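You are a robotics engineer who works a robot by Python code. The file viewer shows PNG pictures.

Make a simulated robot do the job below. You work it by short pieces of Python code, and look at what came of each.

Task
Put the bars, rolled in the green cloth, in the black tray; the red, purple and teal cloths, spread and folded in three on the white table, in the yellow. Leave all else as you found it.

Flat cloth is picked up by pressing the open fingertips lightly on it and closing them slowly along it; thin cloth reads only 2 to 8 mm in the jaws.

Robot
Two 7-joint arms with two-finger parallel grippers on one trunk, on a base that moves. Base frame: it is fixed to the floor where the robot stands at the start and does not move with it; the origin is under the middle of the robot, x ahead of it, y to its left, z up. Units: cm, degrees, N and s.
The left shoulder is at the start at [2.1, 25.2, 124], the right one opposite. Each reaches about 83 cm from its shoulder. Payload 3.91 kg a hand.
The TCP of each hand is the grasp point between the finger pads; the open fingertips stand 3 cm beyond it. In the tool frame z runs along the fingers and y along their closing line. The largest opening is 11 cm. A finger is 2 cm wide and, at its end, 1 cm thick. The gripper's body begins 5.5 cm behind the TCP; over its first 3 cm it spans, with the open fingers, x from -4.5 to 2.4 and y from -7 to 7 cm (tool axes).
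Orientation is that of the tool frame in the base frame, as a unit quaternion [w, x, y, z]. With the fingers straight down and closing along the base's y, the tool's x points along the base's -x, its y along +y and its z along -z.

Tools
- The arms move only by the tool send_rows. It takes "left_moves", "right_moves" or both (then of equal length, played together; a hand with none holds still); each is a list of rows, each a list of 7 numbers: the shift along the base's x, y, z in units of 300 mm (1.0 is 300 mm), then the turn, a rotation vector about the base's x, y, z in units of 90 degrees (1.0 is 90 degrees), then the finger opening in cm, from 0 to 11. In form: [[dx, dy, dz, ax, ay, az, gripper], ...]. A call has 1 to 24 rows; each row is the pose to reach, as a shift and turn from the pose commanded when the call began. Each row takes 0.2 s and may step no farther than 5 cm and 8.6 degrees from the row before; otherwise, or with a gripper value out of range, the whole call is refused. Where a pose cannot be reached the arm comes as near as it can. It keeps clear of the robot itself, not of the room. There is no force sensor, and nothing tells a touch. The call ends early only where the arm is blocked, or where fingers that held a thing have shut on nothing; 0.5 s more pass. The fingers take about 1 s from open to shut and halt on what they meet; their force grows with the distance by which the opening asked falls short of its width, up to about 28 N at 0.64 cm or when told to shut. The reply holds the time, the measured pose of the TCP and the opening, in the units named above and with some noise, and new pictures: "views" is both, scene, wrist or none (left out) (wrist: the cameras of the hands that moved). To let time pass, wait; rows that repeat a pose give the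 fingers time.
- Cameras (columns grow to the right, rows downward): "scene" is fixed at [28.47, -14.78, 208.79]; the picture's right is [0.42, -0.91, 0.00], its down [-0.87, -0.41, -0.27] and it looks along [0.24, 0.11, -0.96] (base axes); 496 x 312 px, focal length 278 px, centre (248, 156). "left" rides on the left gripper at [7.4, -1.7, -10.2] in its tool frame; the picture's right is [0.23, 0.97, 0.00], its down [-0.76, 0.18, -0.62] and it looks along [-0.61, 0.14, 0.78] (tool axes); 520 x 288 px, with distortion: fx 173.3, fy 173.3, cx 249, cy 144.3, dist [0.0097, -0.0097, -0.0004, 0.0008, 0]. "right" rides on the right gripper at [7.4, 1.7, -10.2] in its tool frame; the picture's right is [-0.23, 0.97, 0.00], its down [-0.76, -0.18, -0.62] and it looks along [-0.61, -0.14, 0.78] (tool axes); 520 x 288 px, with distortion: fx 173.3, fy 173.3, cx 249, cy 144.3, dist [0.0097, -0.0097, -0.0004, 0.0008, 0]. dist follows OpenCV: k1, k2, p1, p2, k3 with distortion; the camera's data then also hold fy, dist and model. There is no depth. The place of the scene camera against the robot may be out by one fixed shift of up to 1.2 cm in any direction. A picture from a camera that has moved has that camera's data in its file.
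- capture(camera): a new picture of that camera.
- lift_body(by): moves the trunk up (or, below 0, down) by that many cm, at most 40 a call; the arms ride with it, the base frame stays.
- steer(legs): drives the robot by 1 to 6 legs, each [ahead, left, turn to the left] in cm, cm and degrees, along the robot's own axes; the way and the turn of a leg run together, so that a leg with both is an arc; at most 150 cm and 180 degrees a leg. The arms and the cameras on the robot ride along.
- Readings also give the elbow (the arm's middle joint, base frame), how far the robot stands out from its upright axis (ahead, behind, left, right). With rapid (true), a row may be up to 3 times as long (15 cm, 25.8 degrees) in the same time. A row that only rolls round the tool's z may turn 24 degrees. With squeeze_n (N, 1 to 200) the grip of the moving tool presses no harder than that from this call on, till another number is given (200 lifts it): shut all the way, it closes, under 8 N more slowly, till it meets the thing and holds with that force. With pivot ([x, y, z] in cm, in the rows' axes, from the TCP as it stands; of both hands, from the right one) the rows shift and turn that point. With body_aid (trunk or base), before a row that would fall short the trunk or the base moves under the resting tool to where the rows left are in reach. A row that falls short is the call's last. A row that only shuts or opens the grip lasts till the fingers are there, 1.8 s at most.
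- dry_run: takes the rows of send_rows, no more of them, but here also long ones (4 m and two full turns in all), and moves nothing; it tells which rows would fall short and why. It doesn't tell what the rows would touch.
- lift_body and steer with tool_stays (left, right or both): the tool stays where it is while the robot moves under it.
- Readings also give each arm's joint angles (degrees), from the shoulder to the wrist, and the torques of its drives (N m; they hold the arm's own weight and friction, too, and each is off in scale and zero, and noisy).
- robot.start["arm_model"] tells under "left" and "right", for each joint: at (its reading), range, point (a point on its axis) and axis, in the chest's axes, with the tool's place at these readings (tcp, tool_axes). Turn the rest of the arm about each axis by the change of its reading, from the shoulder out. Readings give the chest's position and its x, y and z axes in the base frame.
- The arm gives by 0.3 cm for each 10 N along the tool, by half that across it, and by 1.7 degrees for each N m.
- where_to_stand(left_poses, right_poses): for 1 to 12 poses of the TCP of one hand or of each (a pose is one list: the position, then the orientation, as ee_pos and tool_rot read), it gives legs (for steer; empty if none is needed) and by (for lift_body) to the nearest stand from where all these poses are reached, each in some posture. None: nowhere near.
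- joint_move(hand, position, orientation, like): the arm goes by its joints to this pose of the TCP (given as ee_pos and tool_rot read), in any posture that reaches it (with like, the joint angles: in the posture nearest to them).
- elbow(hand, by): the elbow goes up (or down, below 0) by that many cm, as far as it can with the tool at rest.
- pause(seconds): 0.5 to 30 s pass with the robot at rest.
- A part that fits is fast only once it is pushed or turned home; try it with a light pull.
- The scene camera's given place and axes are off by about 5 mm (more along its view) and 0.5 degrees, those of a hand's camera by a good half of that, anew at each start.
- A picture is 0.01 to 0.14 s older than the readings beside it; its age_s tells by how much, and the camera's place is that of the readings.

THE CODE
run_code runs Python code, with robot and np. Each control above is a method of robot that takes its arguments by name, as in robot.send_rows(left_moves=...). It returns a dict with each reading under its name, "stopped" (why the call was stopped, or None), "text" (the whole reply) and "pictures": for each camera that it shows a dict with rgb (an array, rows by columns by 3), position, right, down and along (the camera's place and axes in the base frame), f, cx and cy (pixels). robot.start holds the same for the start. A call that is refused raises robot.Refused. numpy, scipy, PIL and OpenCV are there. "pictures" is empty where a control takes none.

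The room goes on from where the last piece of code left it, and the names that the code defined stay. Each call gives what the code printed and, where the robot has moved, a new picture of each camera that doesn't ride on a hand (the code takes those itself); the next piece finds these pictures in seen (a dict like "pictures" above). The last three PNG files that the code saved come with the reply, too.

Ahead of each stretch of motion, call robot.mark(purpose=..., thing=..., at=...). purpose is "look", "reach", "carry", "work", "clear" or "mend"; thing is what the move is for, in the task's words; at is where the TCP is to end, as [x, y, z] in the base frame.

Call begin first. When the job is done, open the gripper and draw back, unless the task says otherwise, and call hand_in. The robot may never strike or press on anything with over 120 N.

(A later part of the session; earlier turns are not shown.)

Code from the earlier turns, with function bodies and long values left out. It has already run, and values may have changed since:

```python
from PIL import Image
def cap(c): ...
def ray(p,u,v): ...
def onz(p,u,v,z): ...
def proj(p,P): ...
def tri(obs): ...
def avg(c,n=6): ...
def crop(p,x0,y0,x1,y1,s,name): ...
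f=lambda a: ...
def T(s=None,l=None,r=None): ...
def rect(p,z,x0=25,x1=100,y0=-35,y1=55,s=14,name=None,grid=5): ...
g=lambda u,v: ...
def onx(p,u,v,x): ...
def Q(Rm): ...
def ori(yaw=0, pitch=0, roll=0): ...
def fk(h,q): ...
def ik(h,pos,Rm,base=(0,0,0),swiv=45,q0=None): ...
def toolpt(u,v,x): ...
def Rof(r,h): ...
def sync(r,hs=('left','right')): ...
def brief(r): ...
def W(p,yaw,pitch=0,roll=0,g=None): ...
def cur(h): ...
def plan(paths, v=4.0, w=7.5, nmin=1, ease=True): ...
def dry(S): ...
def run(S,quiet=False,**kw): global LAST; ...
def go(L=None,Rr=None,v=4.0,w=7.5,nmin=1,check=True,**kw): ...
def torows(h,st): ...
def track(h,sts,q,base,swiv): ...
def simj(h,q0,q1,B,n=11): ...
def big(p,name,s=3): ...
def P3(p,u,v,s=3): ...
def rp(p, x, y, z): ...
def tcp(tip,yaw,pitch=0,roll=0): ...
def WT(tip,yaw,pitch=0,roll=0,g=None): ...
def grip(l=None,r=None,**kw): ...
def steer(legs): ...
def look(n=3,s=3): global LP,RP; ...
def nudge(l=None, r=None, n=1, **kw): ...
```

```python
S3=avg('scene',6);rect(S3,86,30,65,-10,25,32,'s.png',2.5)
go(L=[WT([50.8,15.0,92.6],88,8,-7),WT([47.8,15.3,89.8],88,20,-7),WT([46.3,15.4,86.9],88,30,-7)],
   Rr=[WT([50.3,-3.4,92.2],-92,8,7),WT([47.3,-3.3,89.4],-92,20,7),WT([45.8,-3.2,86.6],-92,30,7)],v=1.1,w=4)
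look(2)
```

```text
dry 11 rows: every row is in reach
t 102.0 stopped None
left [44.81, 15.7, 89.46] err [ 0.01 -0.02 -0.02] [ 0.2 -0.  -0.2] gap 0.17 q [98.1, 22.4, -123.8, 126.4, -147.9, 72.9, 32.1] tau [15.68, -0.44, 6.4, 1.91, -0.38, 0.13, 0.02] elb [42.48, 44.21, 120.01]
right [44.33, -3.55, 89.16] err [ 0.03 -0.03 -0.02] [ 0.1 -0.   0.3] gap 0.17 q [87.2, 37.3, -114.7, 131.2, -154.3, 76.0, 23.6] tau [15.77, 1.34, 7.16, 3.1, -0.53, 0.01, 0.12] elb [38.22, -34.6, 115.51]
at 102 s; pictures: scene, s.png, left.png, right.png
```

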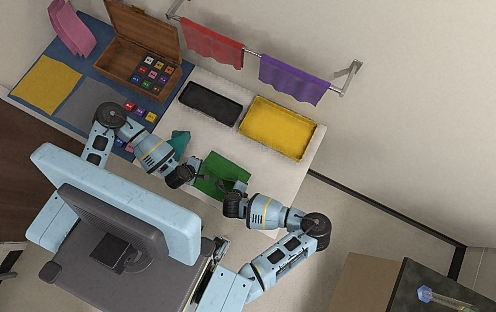

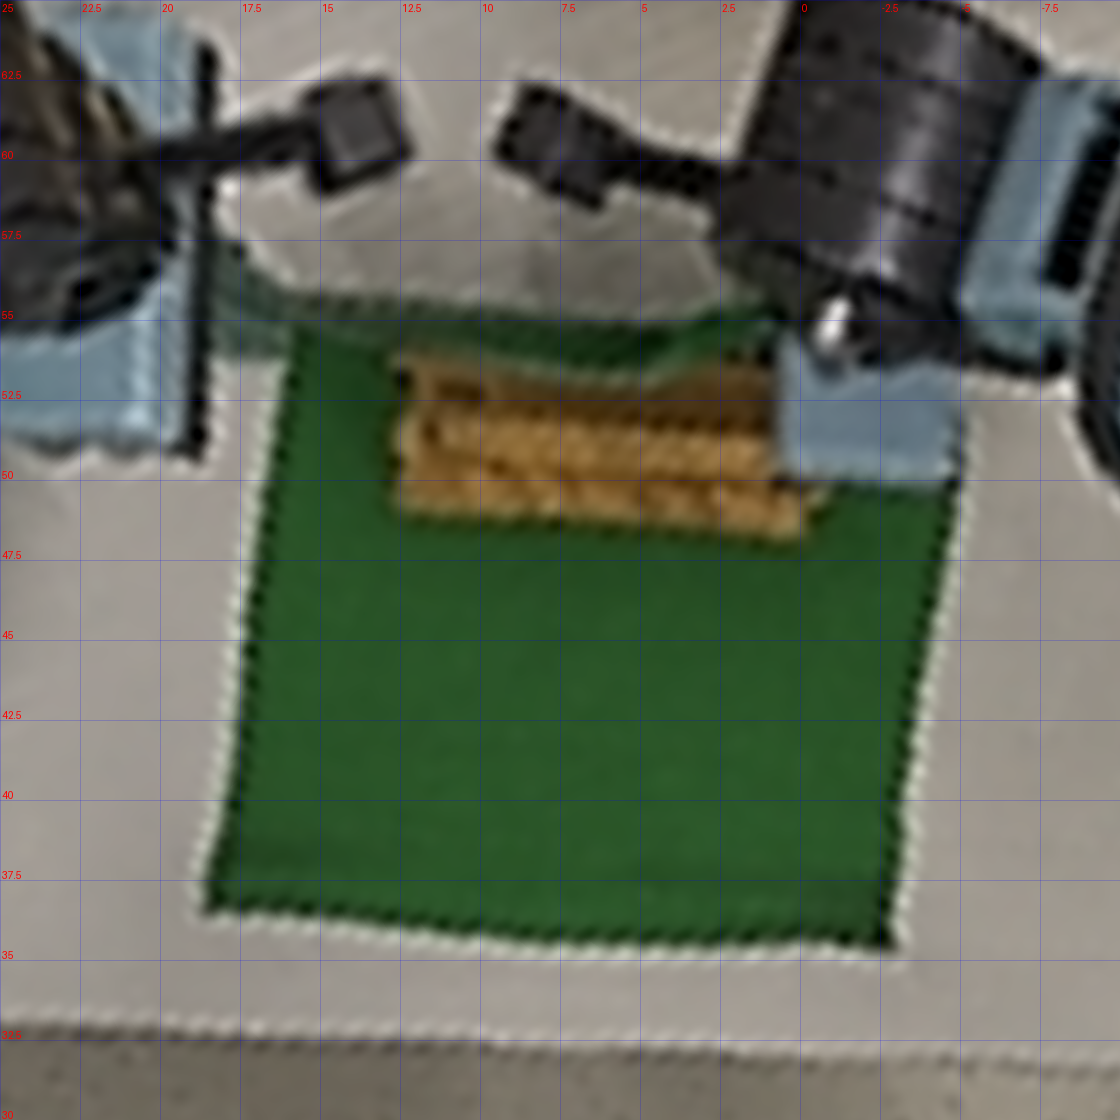

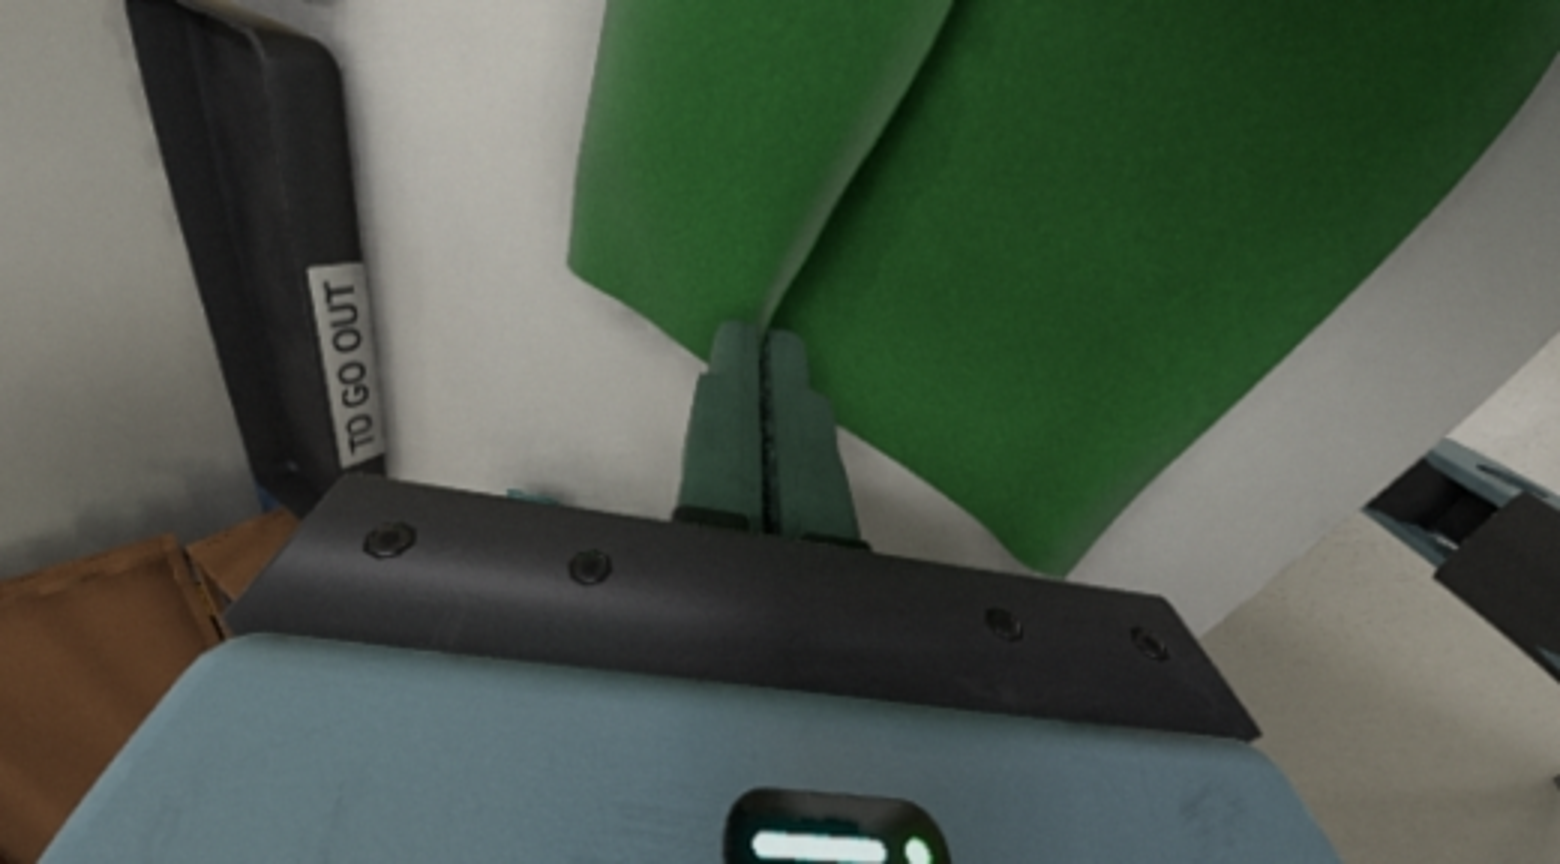

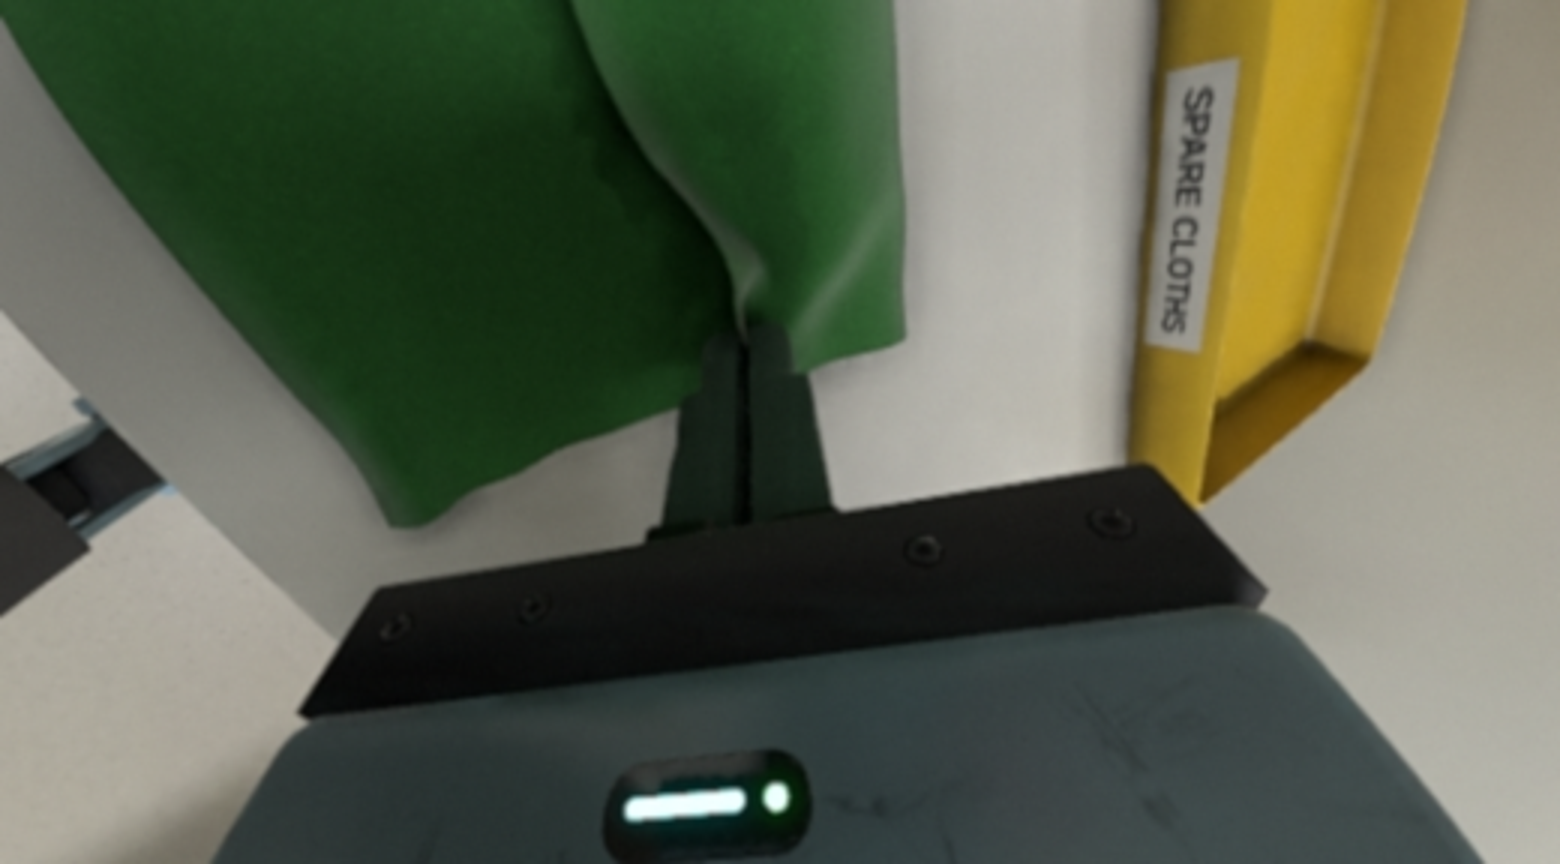

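```python
robot.mark(purpose='reach',thing='the near edge of the green cloth',at=[37.8,17,91])
grip(l=2.6,r=2.6,quiet=True)
go(L=[WT([43.9,15.8,87.6],88,26,-6,3),WT([40.5,16.4,89.2],88,12,-4,3.8),WT([37.7,16.7,88.3],88,0,-3,4.4)],
   Rr=[WT([43.4,-3.4,87.3],-92,26,6,3),WT([40,-2.9,89],-92,12,4,3.8),WT([37.0,-2.5,88.1],-92,0,3,4.4)],v=[1.2,2.5,2.5])
look(2)
S3=avg('scene',6);rect(S3,86,30,65,-10,25,32,'s.png',2.5)
```

```text
dry 7 rows: every row is in reach
t 105.2 stopped None
left [37.74, 16.82, 91.3] err [ 0.04 -0.04  0.  ] [ 0.1 -0.1 -0. ] gap 4.23 q [102.9, 25.2, -118.7, 127.0, -108.5, 64.5, 13.3] tau [14.76, 0.24, 6.55, 1.16, -0.07, -0.16, 0.0] elb [42.18, 45.61, 123.02]
right [37.04, -2.6, 91.11] err [0.04 0.06 0.01] [-0.1 -0.1 -0. ] gap 4.27 q [91.9, 34.8, -108.9, 130.8, -113.6, 74.5, 12.4] tau [16.09, 1.04, 7.6, 2.31, -0.12, 0.01, 0.05] elb [39.61, -33.31, 117.9]
at 105 s; pictures: scene, left.png, right.png, s.png
```

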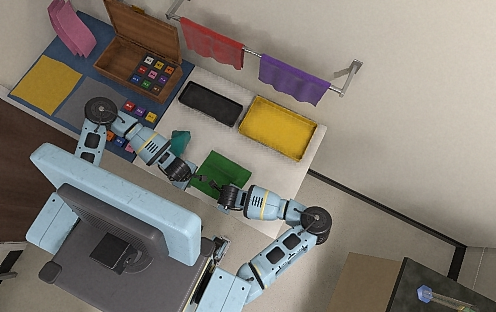

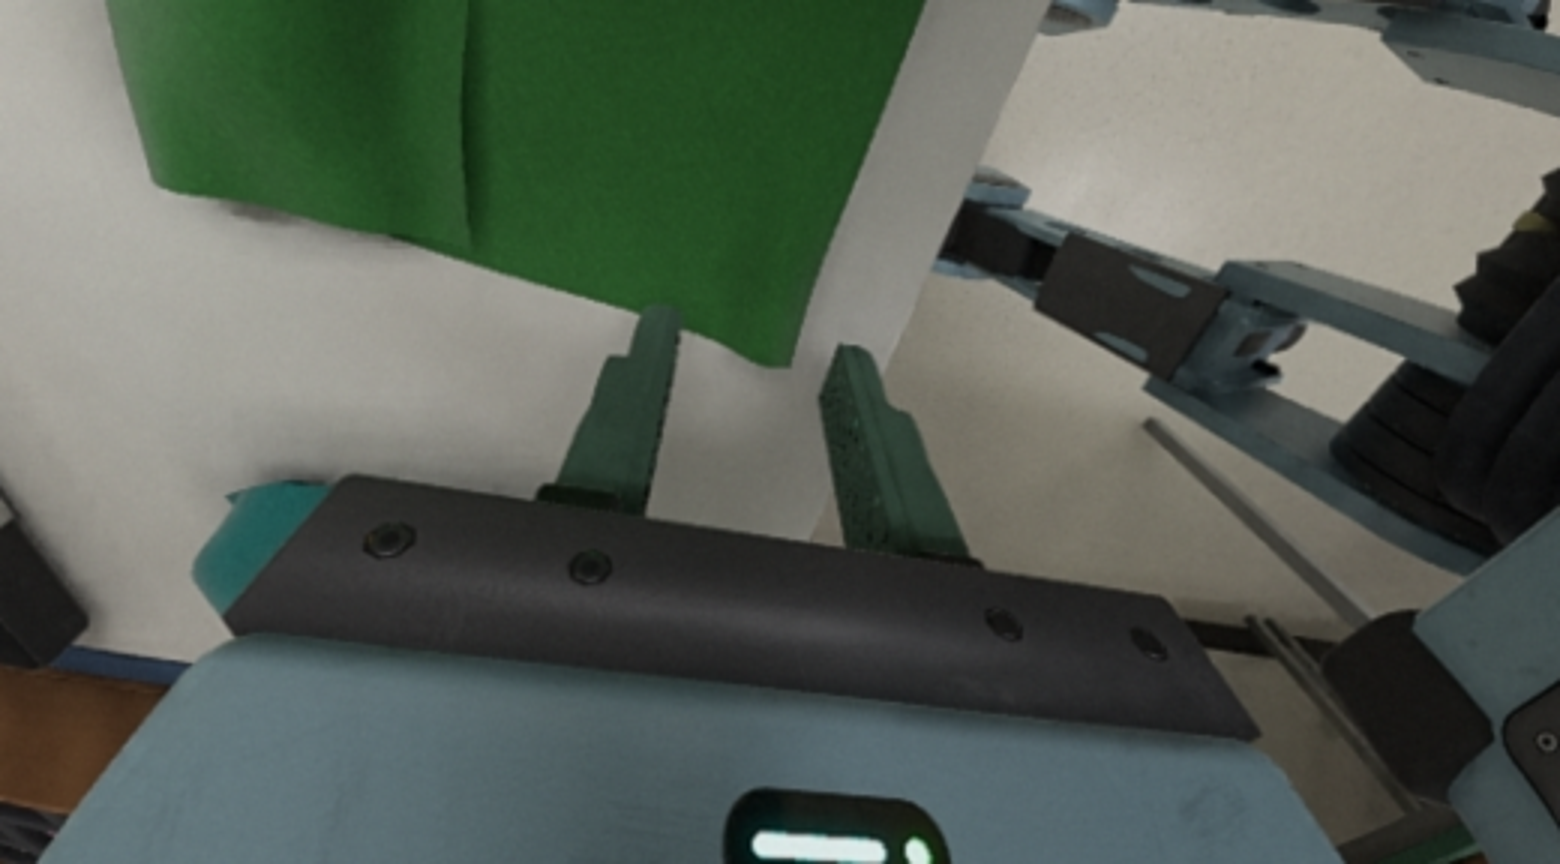

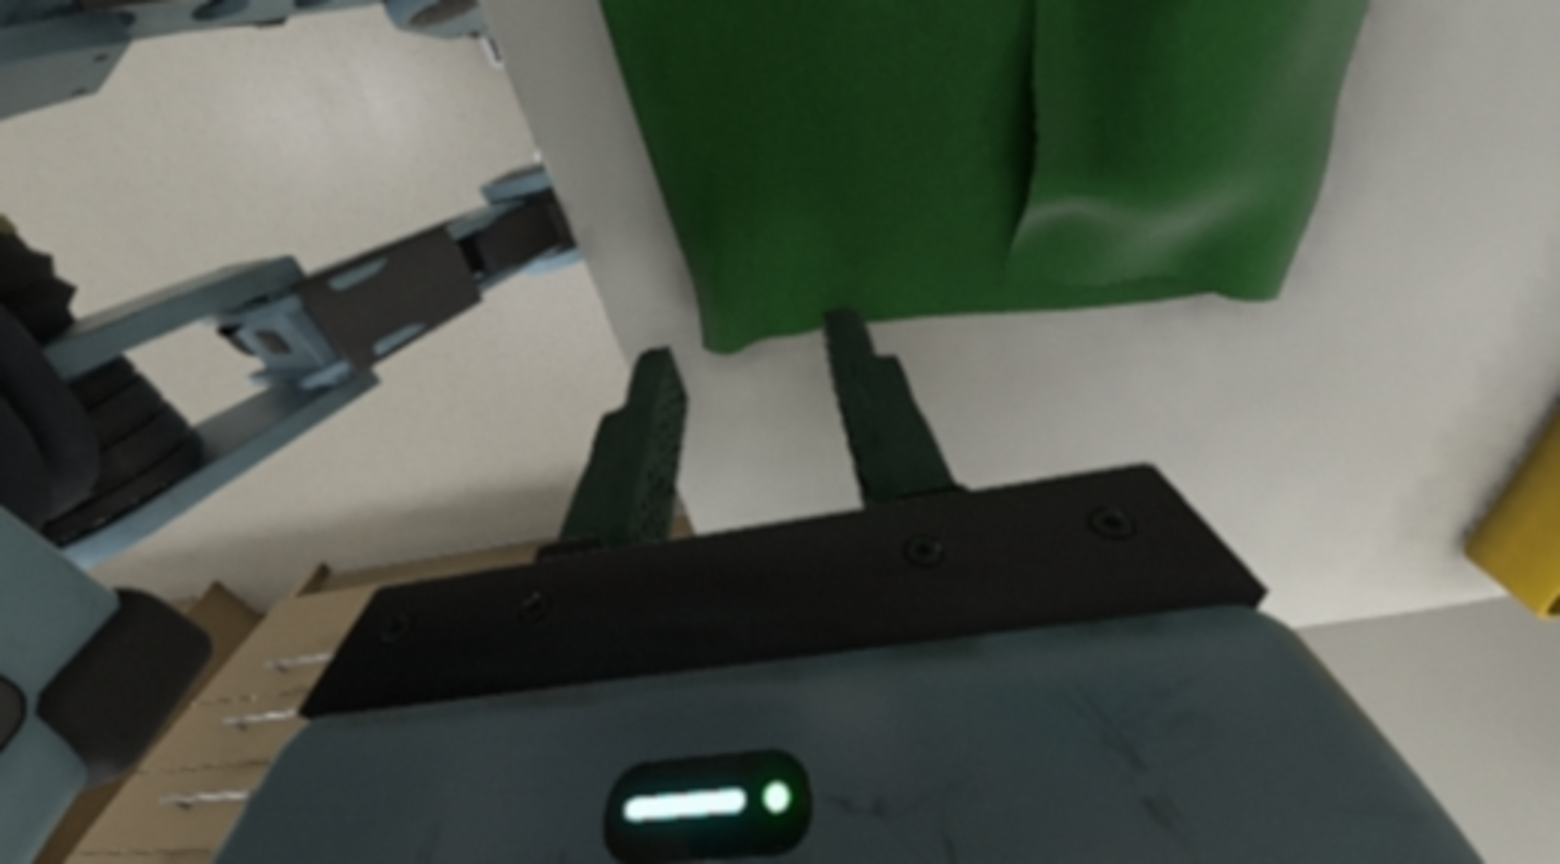

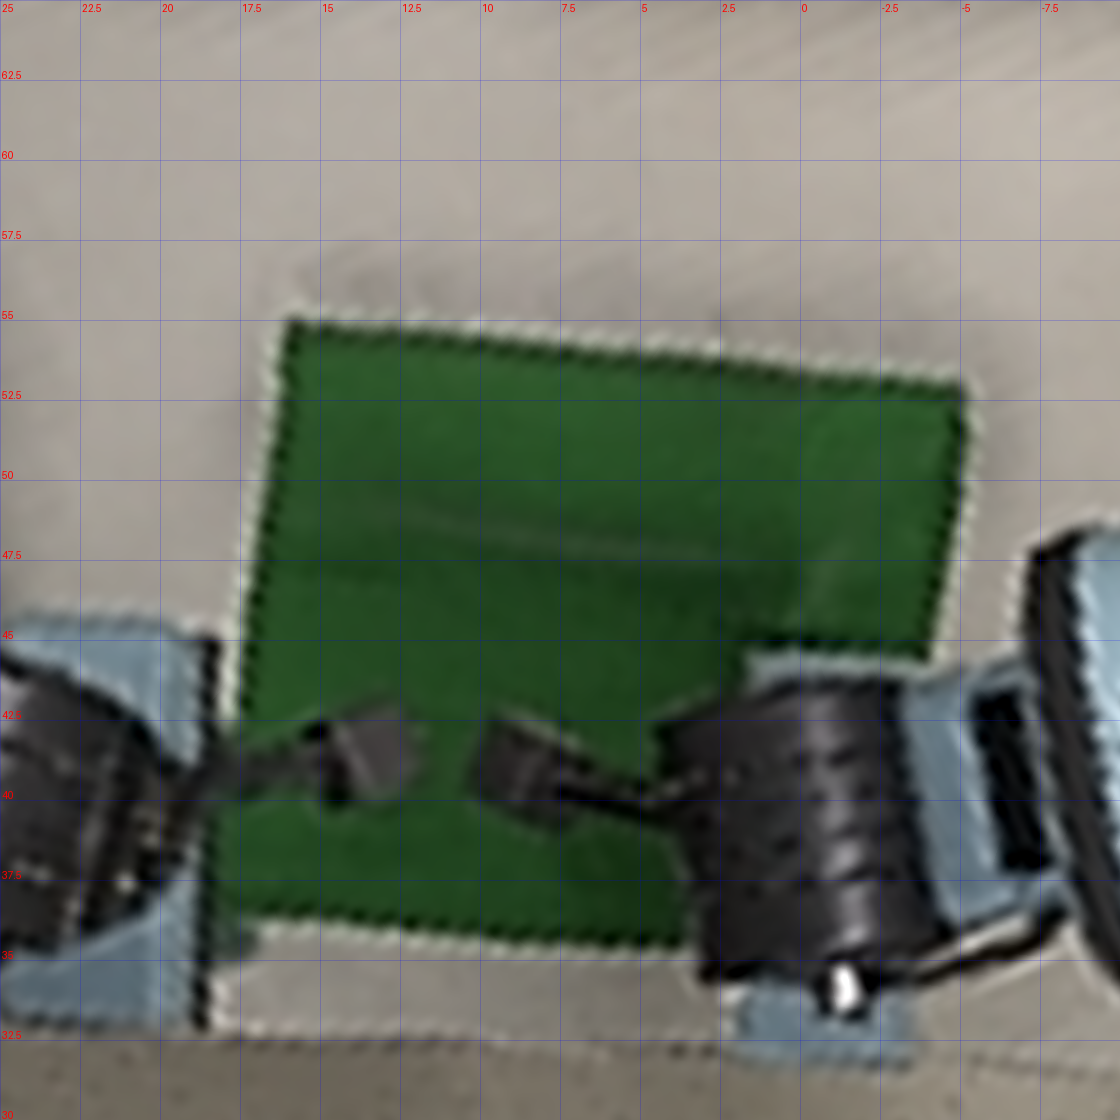

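```python
go(L=[WT([37.7,16.7,84.95],88,0,-3,4.4)],Rr=[WT([36.95,-2.5,84.8],-92,0,3,4.4)],v=1)
robot.mark(purpose='work',thing='pinch the near edge of the green cloth',at=[39.3,16.8,87.95])
nudge(l=(1.6,0,0,0),r=(1.6,0,0,0),n=11)
look(2)
```

```text
dry 4 rows: every row is in reach
t 106.5 stopped None
left [37.8, 16.8, 88.0] err [ 0.1  -0.06  0.05] [-0.  -0.2 -0. ] gap 4.23 q [99.6, 24.0, -121.6, 123.9, -113.0, 62.1, 13.7] tau [14.12, -0.49, 5.61, 1.41, -0.06, -0.05, 0.06] elb [42.3, 44.91, 121.02]
right [37.05, -2.64, 87.87] err [0.1  0.02 0.07] [-0.2 -0.3  0.1] gap 4.27 q [88.2, 34.1, -111.0, 127.8, -118.4, 72.6, 11.9] tau [15.32, 1.13, 6.05, 2.15, 0.01, 0.03, 0.09] elb [39.3, -33.0, 116.0]
t 109.1 stopped None
left [39.3, 16.86, 88.04] err [-0.    0.    0.09] [-0.1  0.2 -0.2] gap 0.24 q [99.9, 24.4, -121.0, 121.3, -110.3, 61.3, 9.7] tau [15.3, 0.65, 5.93, 0.47, -0.02, -0.14, -0.05] elb [42.22, 45.09, 121.21]
right [38.53, -2.56, 87.92] err [-0.02  0.1   0.12] [ 0.1 -0.2  0.3] gap 0.21 q [88.7, 34.1, -110.2, 125.3, -116.6, 71.7, 9.0] tau [16.53, 0.73, 7.14, 1.83, -0.22, 0.1, 0.0] elb [39.41, -33.0, 116.19]
at 109 s; pictures: scene, left.png, right.png
```

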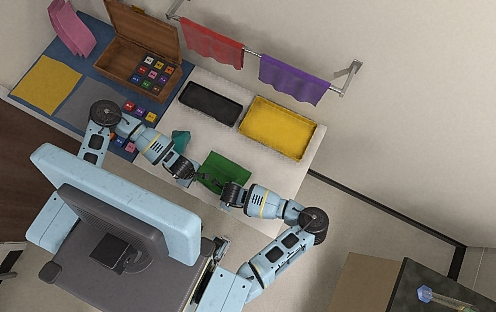

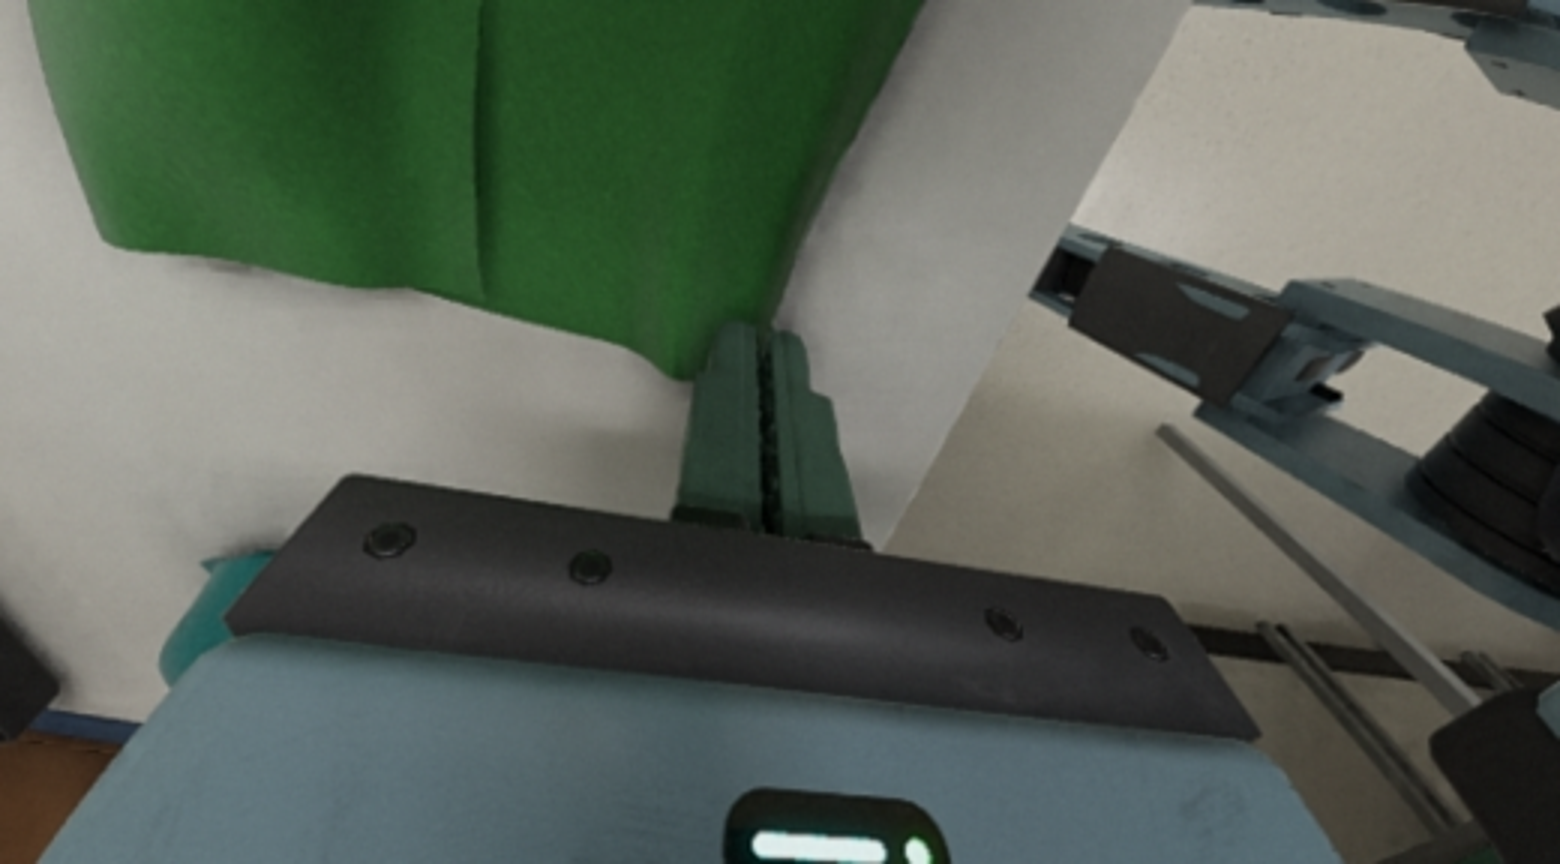

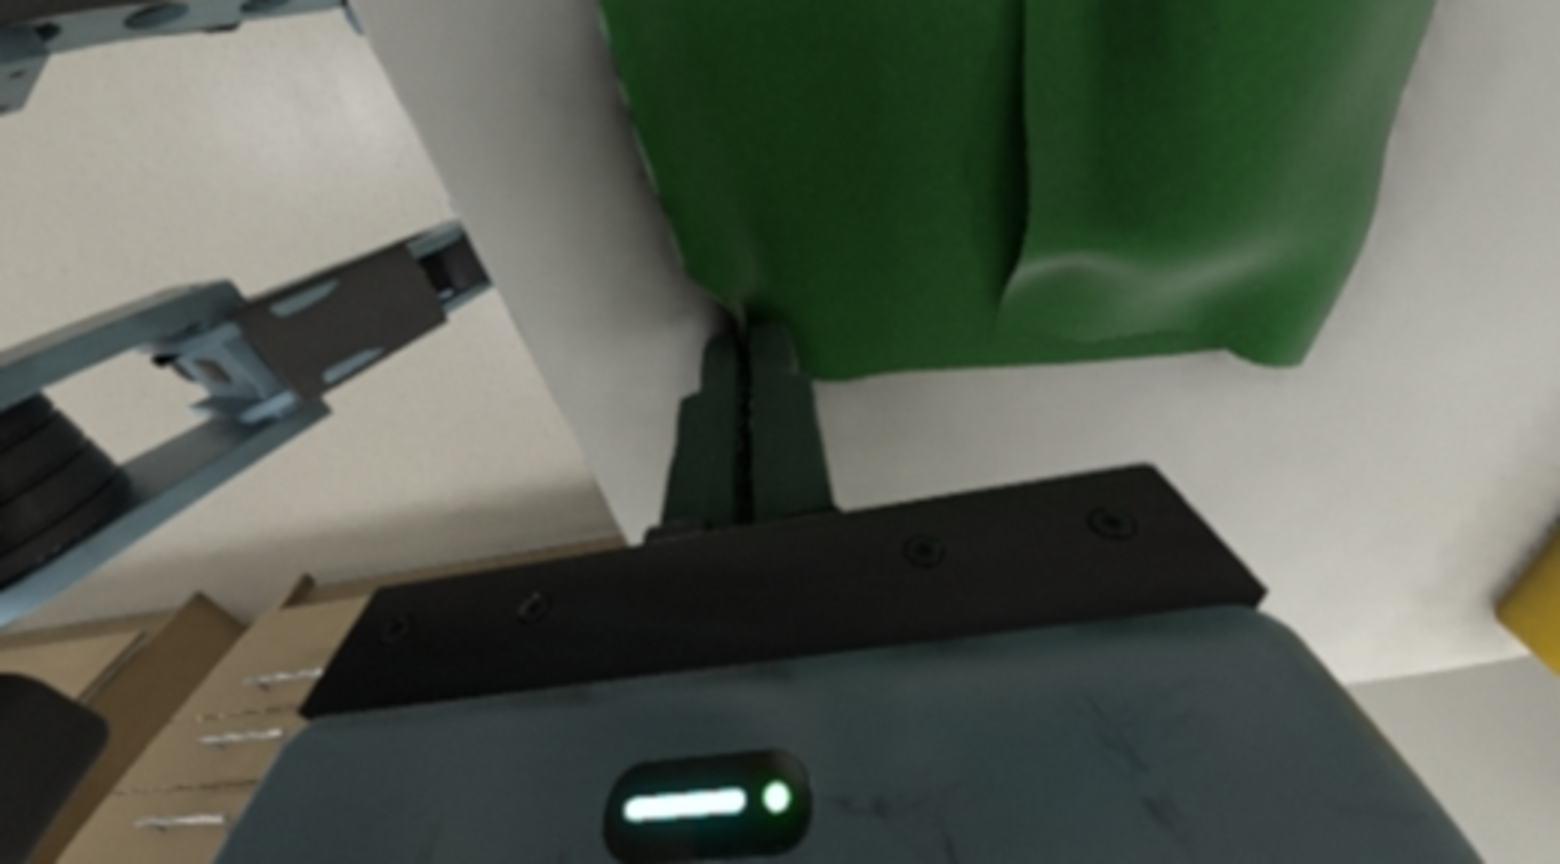

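```python
robot.mark(purpose='work',thing='roll the green cloth round the bars',at=[55.5,15.5,90.5])
go(L=[WT([39.5,16.7,88],88,0,-3),WT([43,16.4,92.8],88,0,-3),WT([49.5,15.9,95.0],87,-3,-3)],
   Rr=[WT([38.6,-2.5,87.8],-92,0,3),WT([42,-2.8,92.6],-92,0,3),WT([48.2,-3.4,94.8],-93,-3,3)],v=1.3)
look(2)
```

```text
dry 13 rows: every row is in reach
t 111.9 stopped None
left [49.71, 16.04, 98.0] err [ 0.05 -0.02  0.01] [-0.1 -0.2  0. ] gap 0.24 q [108.4, 24.8, -110.3, 105.3, -85.3, 69.0, -15.3] tau [17.87, -0.09, 7.81, -0.4, -0.01, -0.16, 0.05] elb [42.19, 45.19, 126.59]
right [48.4, -3.55, 97.77] err [ 0.04  0.01 -0.02] [-0.1 -0.1  0.2] gap 0.21 q [99.5, 35.2, -100.1, 112.0, -92.8, 77.9, -10.1] tau [19.57, 0.73, 9.3, 0.4, -0.05, 0.08, 0.0] elb [40.11, -33.39, 122.31]
at 112 s; pictures: scene, left.png, right.png
```

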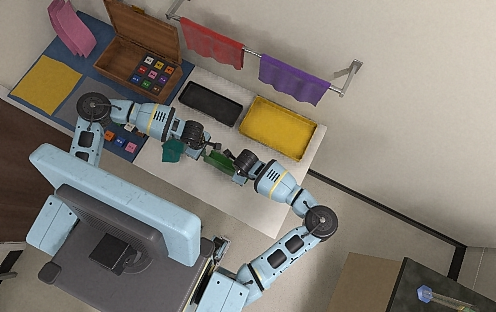

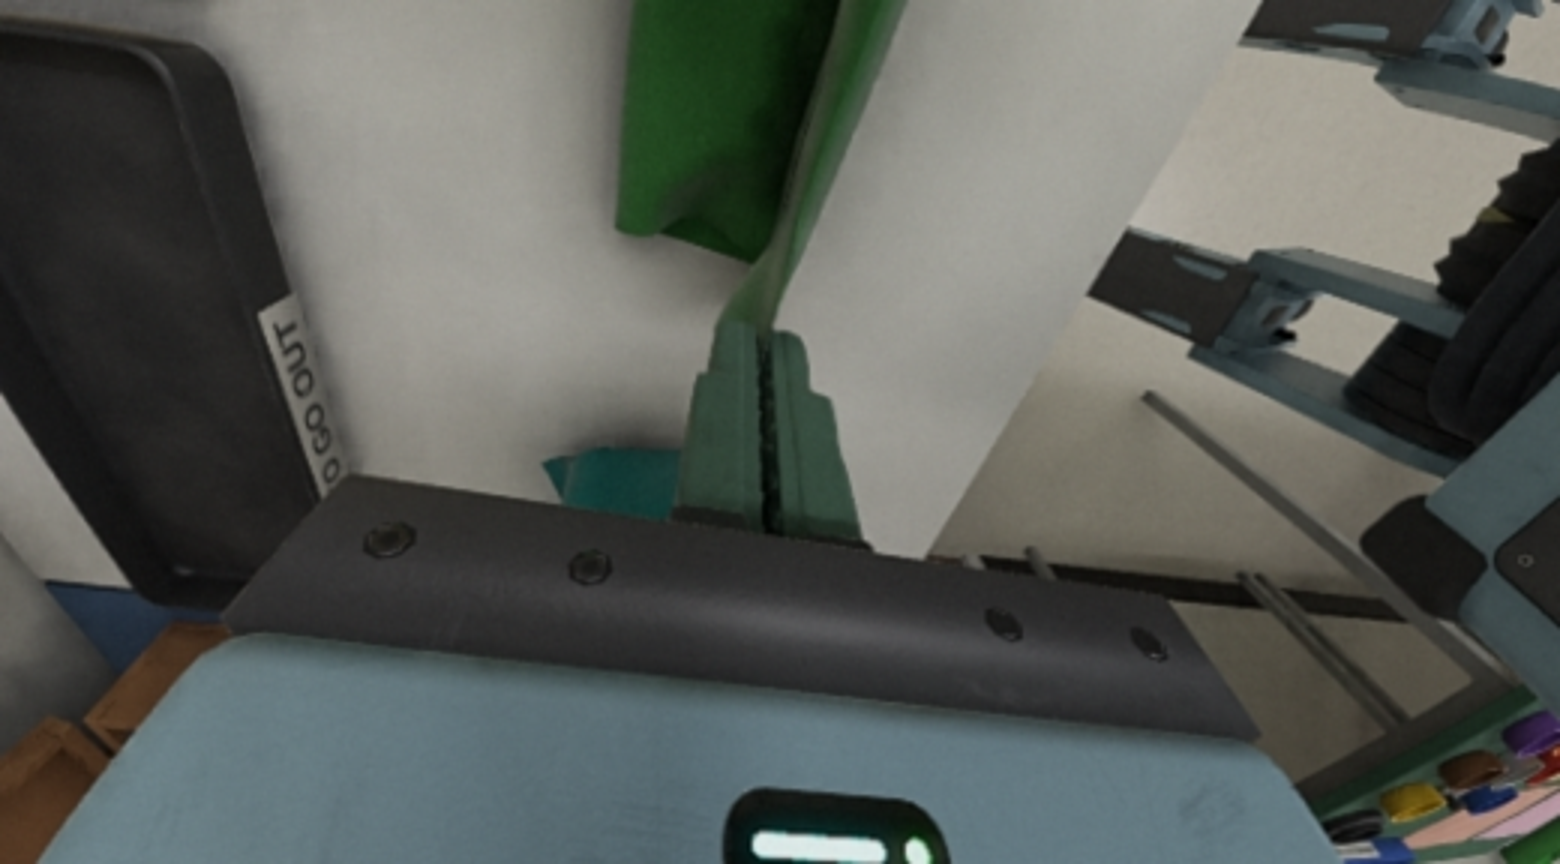

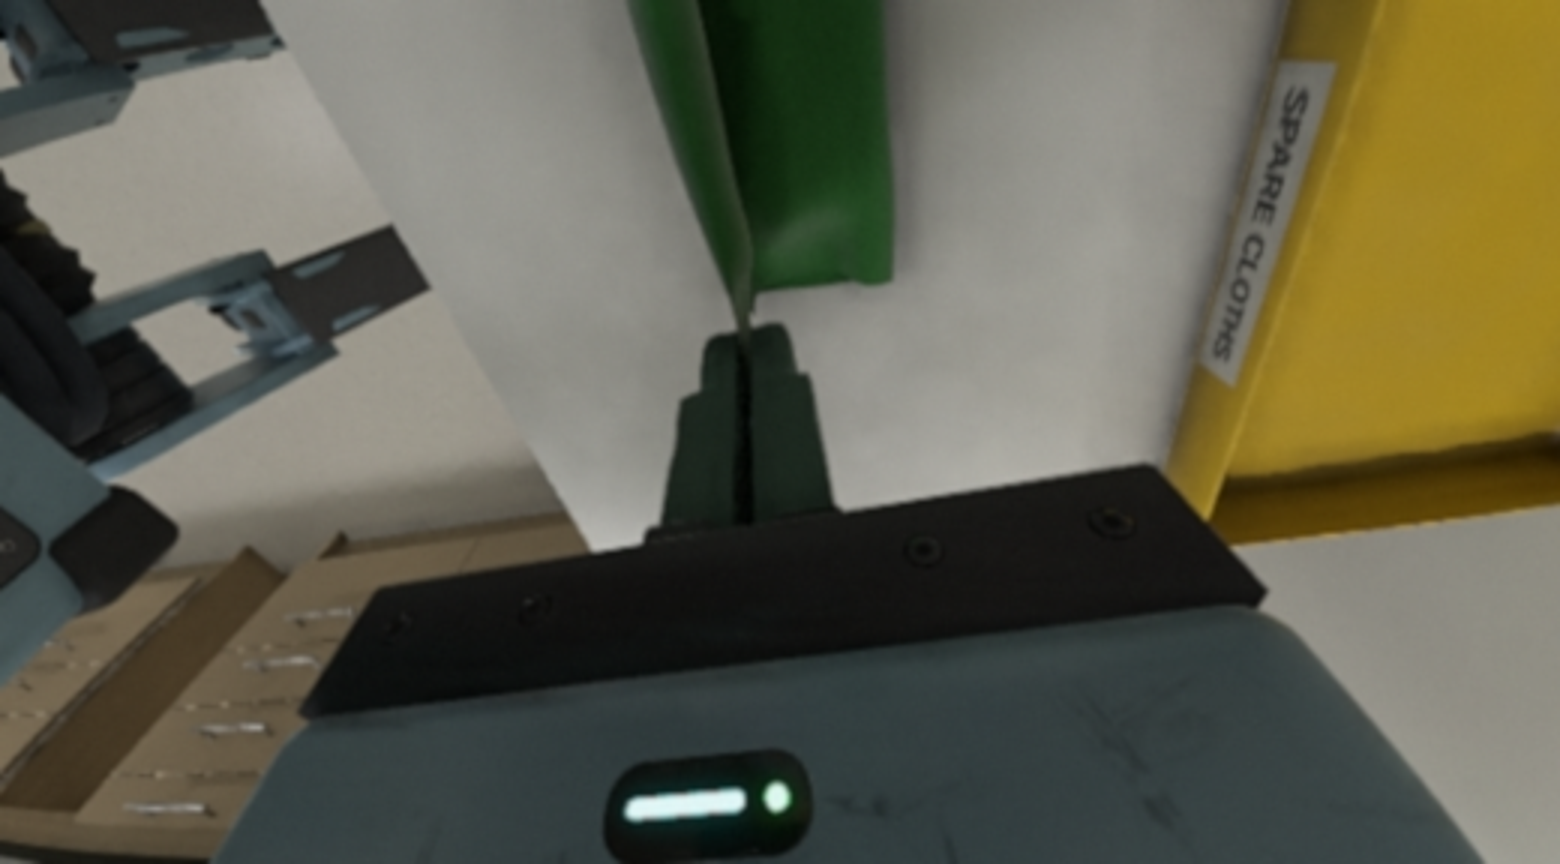

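```python
print([onz(*P3(LP,*a),86.5).round(1) for a in[(616,228),(636,0)]],[onz(*P3(RP,*a),86.2).round(1) for a in[(892,280),(884,0)]])
go(L=[WT([53.8,15.6,93.2],86,-10,-3),WT([56.4,15.4,90],86,-18,-3),WT([57,15.3,87.6],86,-22,-3)],
   Rr=[WT([52.4,-3.7,93],-94,-10,3),WT([55,-3.9,89.8],-94,-18,3),WT([55.6,-4,87.4],-94,-22,3)],v=1.2,w=4)
look(2)
S3=avg('scene',6);rect(S3,87,35,70,-10,25,32,'s.png',2.5)
```

```text
[array([54.5, 15.3, 86.5]), array([54. ,  8.1, 86.5])] [array([53.4, -5.8, 86.2]), array([54.2,  3.4, 86.2])]
dry 11 rows: every row is in reach
t 114.9 stopped None
left [58.13, 15.47, 90.35] err [ 0.01  0.02 -0.03] [-0.1 -0.3  0.2] gap 0.24 q [93.2, 8.9, -106.6, 56.7, -69.1, 83.2, -50.4] tau [21.74, -0.83, 6.2, -1.01, 0.22, 0.01, 0.03] elb [43.67, 36.11, 118.19]
right [56.74, -4.19, 90.16] err [ 0.02 -0.04 -0.02] [ 0.1 -0.1  0. ] gap 0.21 q [89.5, 20.6, -98.7, 68.1, -77.8, 86.2, -40.2] tau [23.94, 0.55, 8.61, 0.23, 0.13, 0.19, 0.12] elb [42.5, -25.59, 116.78]
at 115 s; pictures: scene, left.png, right.png, s.png
```

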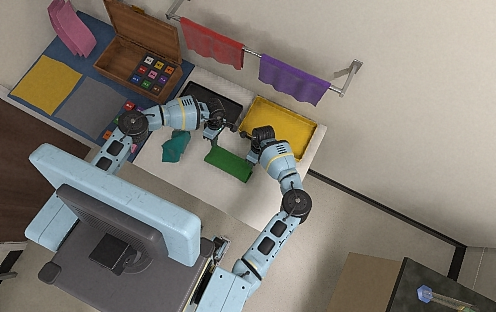

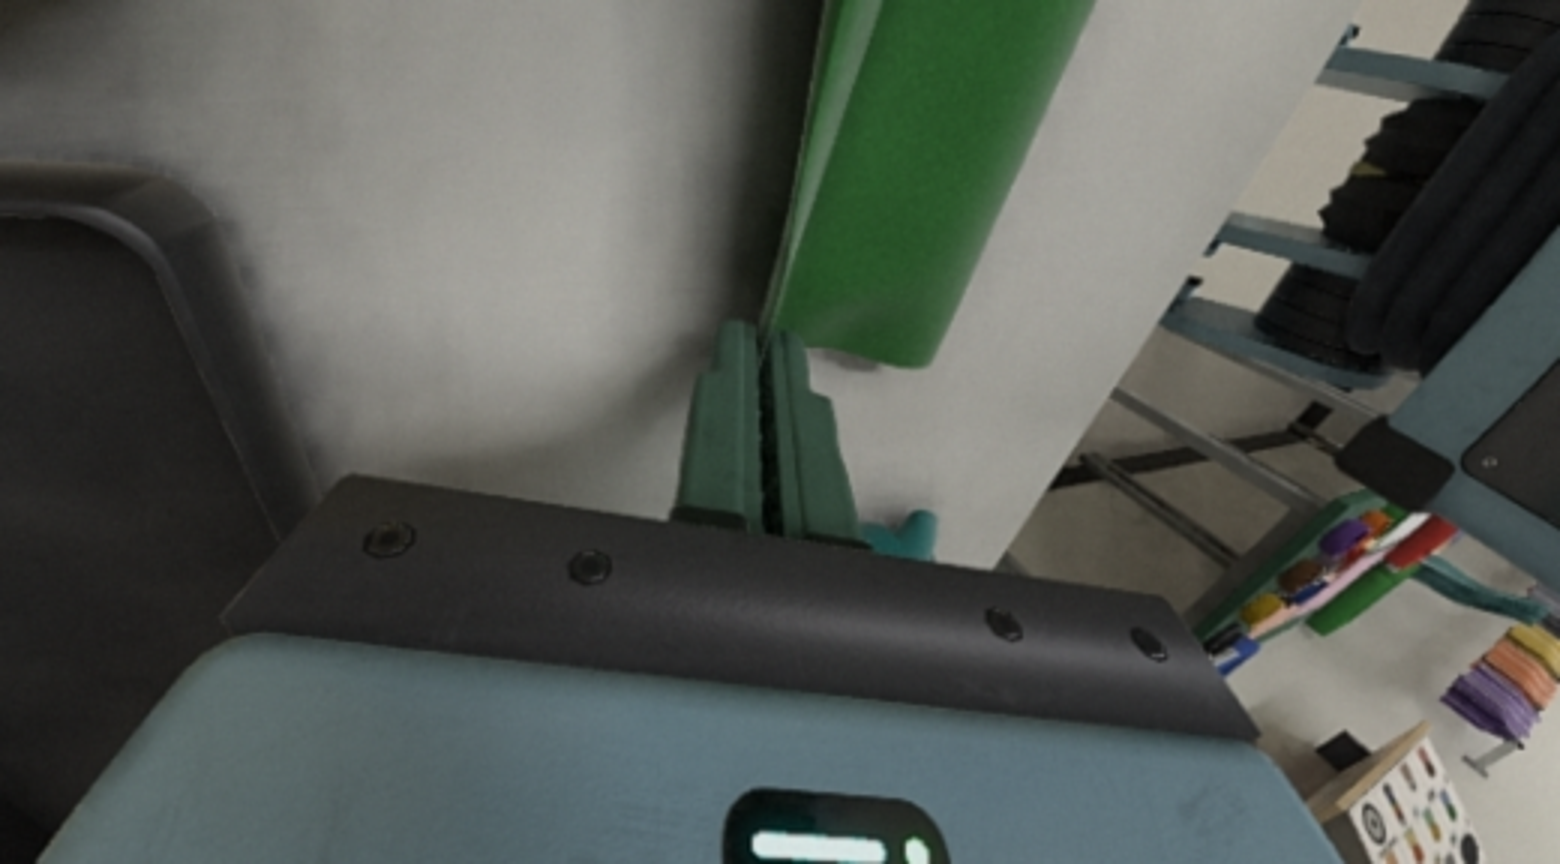

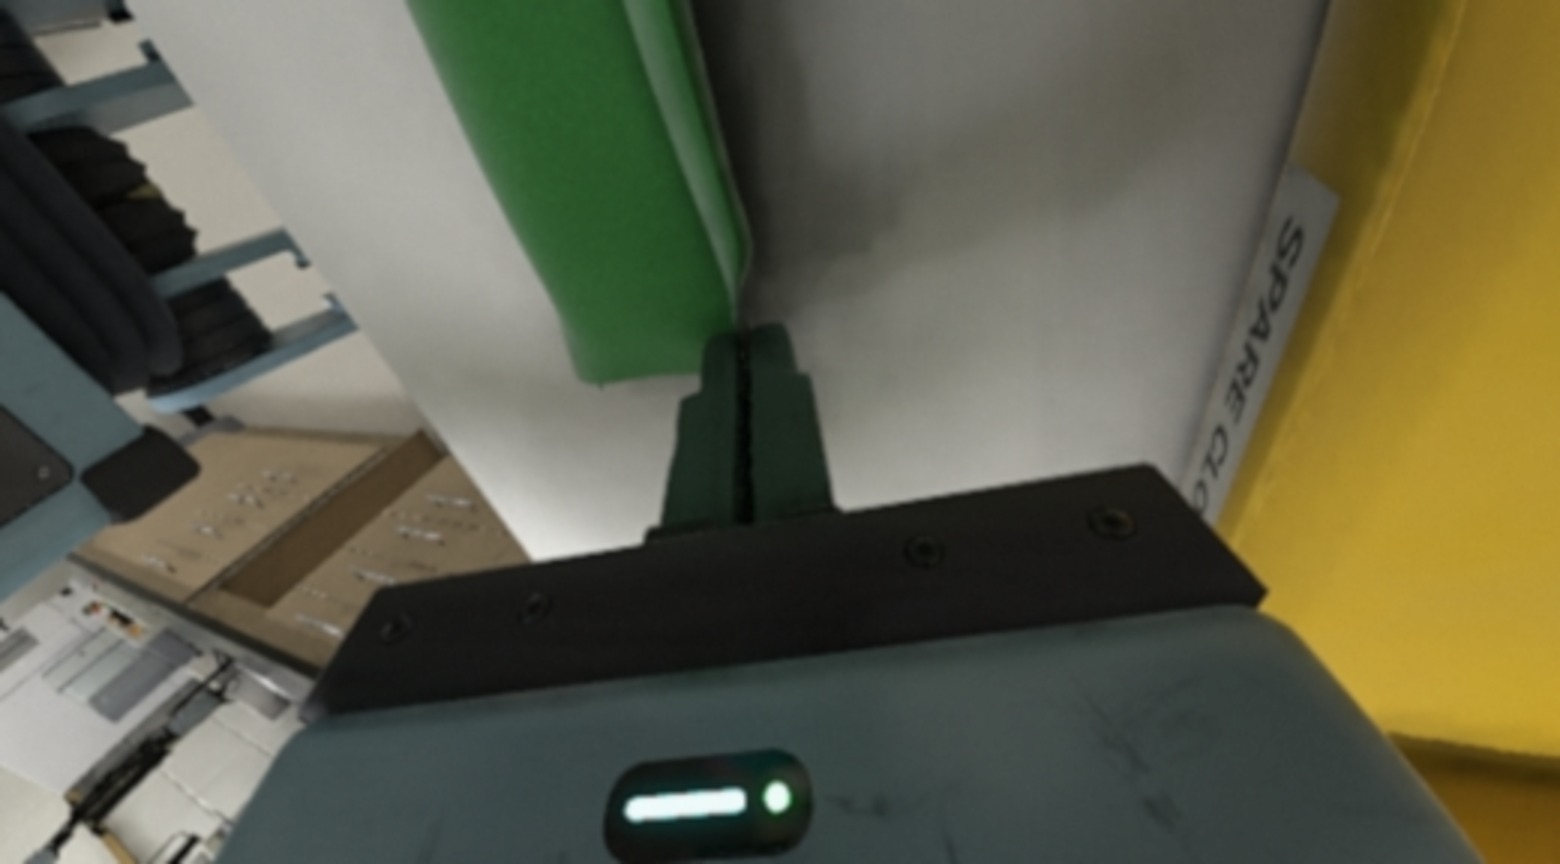

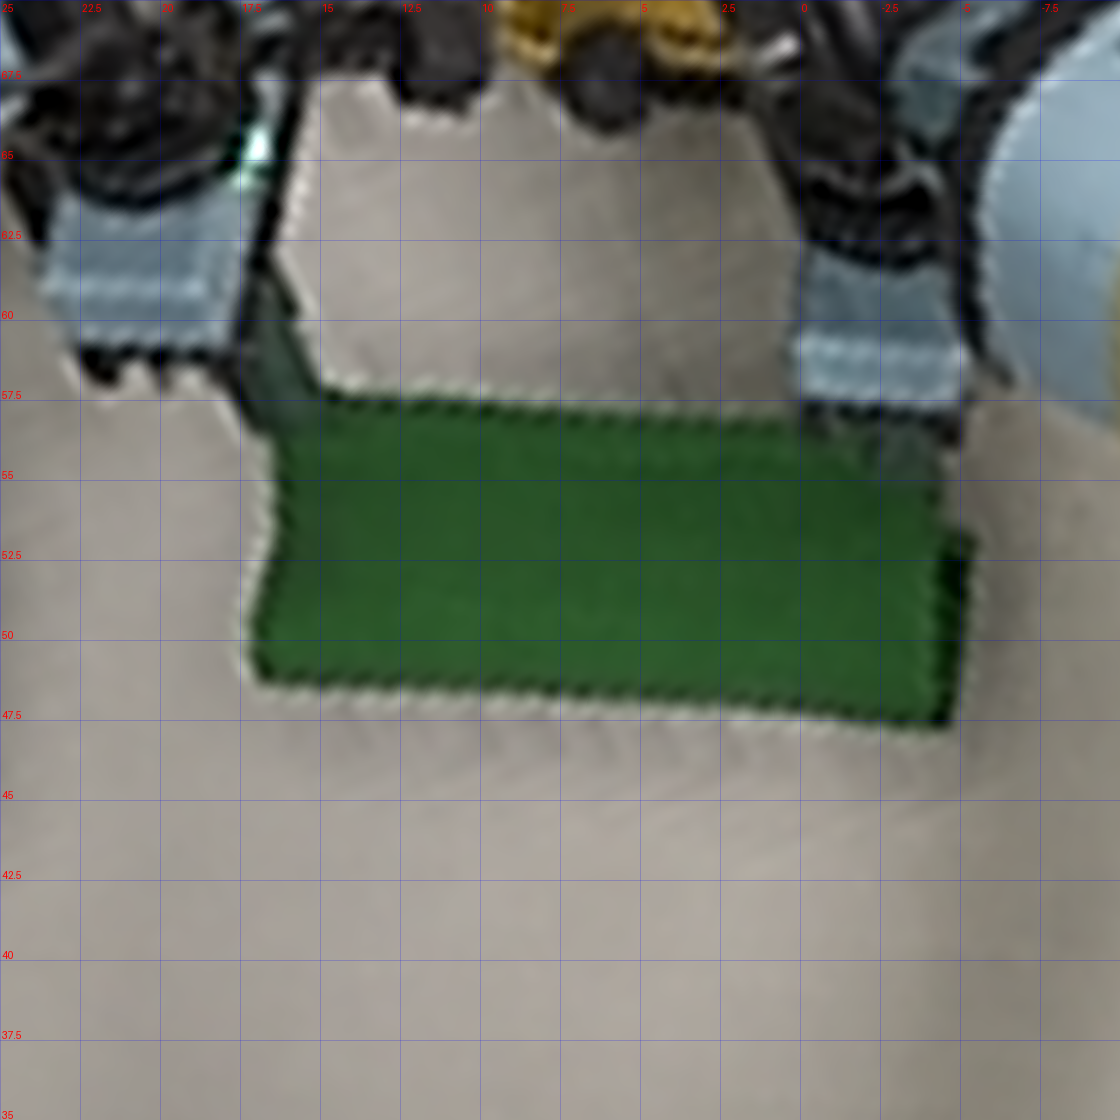

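```python
go(L=[WT([56.9,15.3,86.5],86,-22,-3)],Rr=[WT([55.6,-4,86.3],-94,-22,3)],v=.6,quiet=True)
grip(l=2.6,r=2.6,quiet=True)
robot.mark(purpose='clear',thing='the end of the green cloth',at=[54,10,97])
go(L=[WT([58.8,15.3,87.8],86,-20,-3,3),WT([58,15,92],86,-10,-2,6),WT([53,11,94],86,0,0,9)],
   Rr=[WT([57.5,-4,87.6],-94,-20,3,3),WT([58,-8,92],-94,-10,2,4),WT([56,-16,96],-94,0,0,5)],v=[1.2,3,3.5])
look(2)
S3=avg('scene',6);rect(S3,87,35,70,-10,25,32,'s.png',2.5)
```

```text
dry 2 rows: every row is in reach
dry 7 rows: every row is in reach
t 118.8 stopped None
left [53.05, 11.02, 96.99] err [ 0.05  0.02 -0.01] [-0.2 -0.1 -0.1] gap 8.99 q [108.0, 13.2, -111.6, 93.0, -85.0, 69.4, -16.5] tau [18.71, -0.26, 8.07, -1.54, 0.1, -0.09, -0.05] elb [43.9, 38.6, 126.39]
right [56.04, -16.07, 99.04] err [ 0.04 -0.07  0.04] [ 0.2 -0.2 -0.1] gap 5.11 q [102.4, 47.1, -100.8, 101.5, -92.1, 79.4, -31.0] tau [20.21, -0.32, 9.45, -0.62, 0.01, 0.1, 0.01] elb [36.1, -39.01, 123.71]
at 119 s; pictures: scene, left.png, right.png, s.png
```

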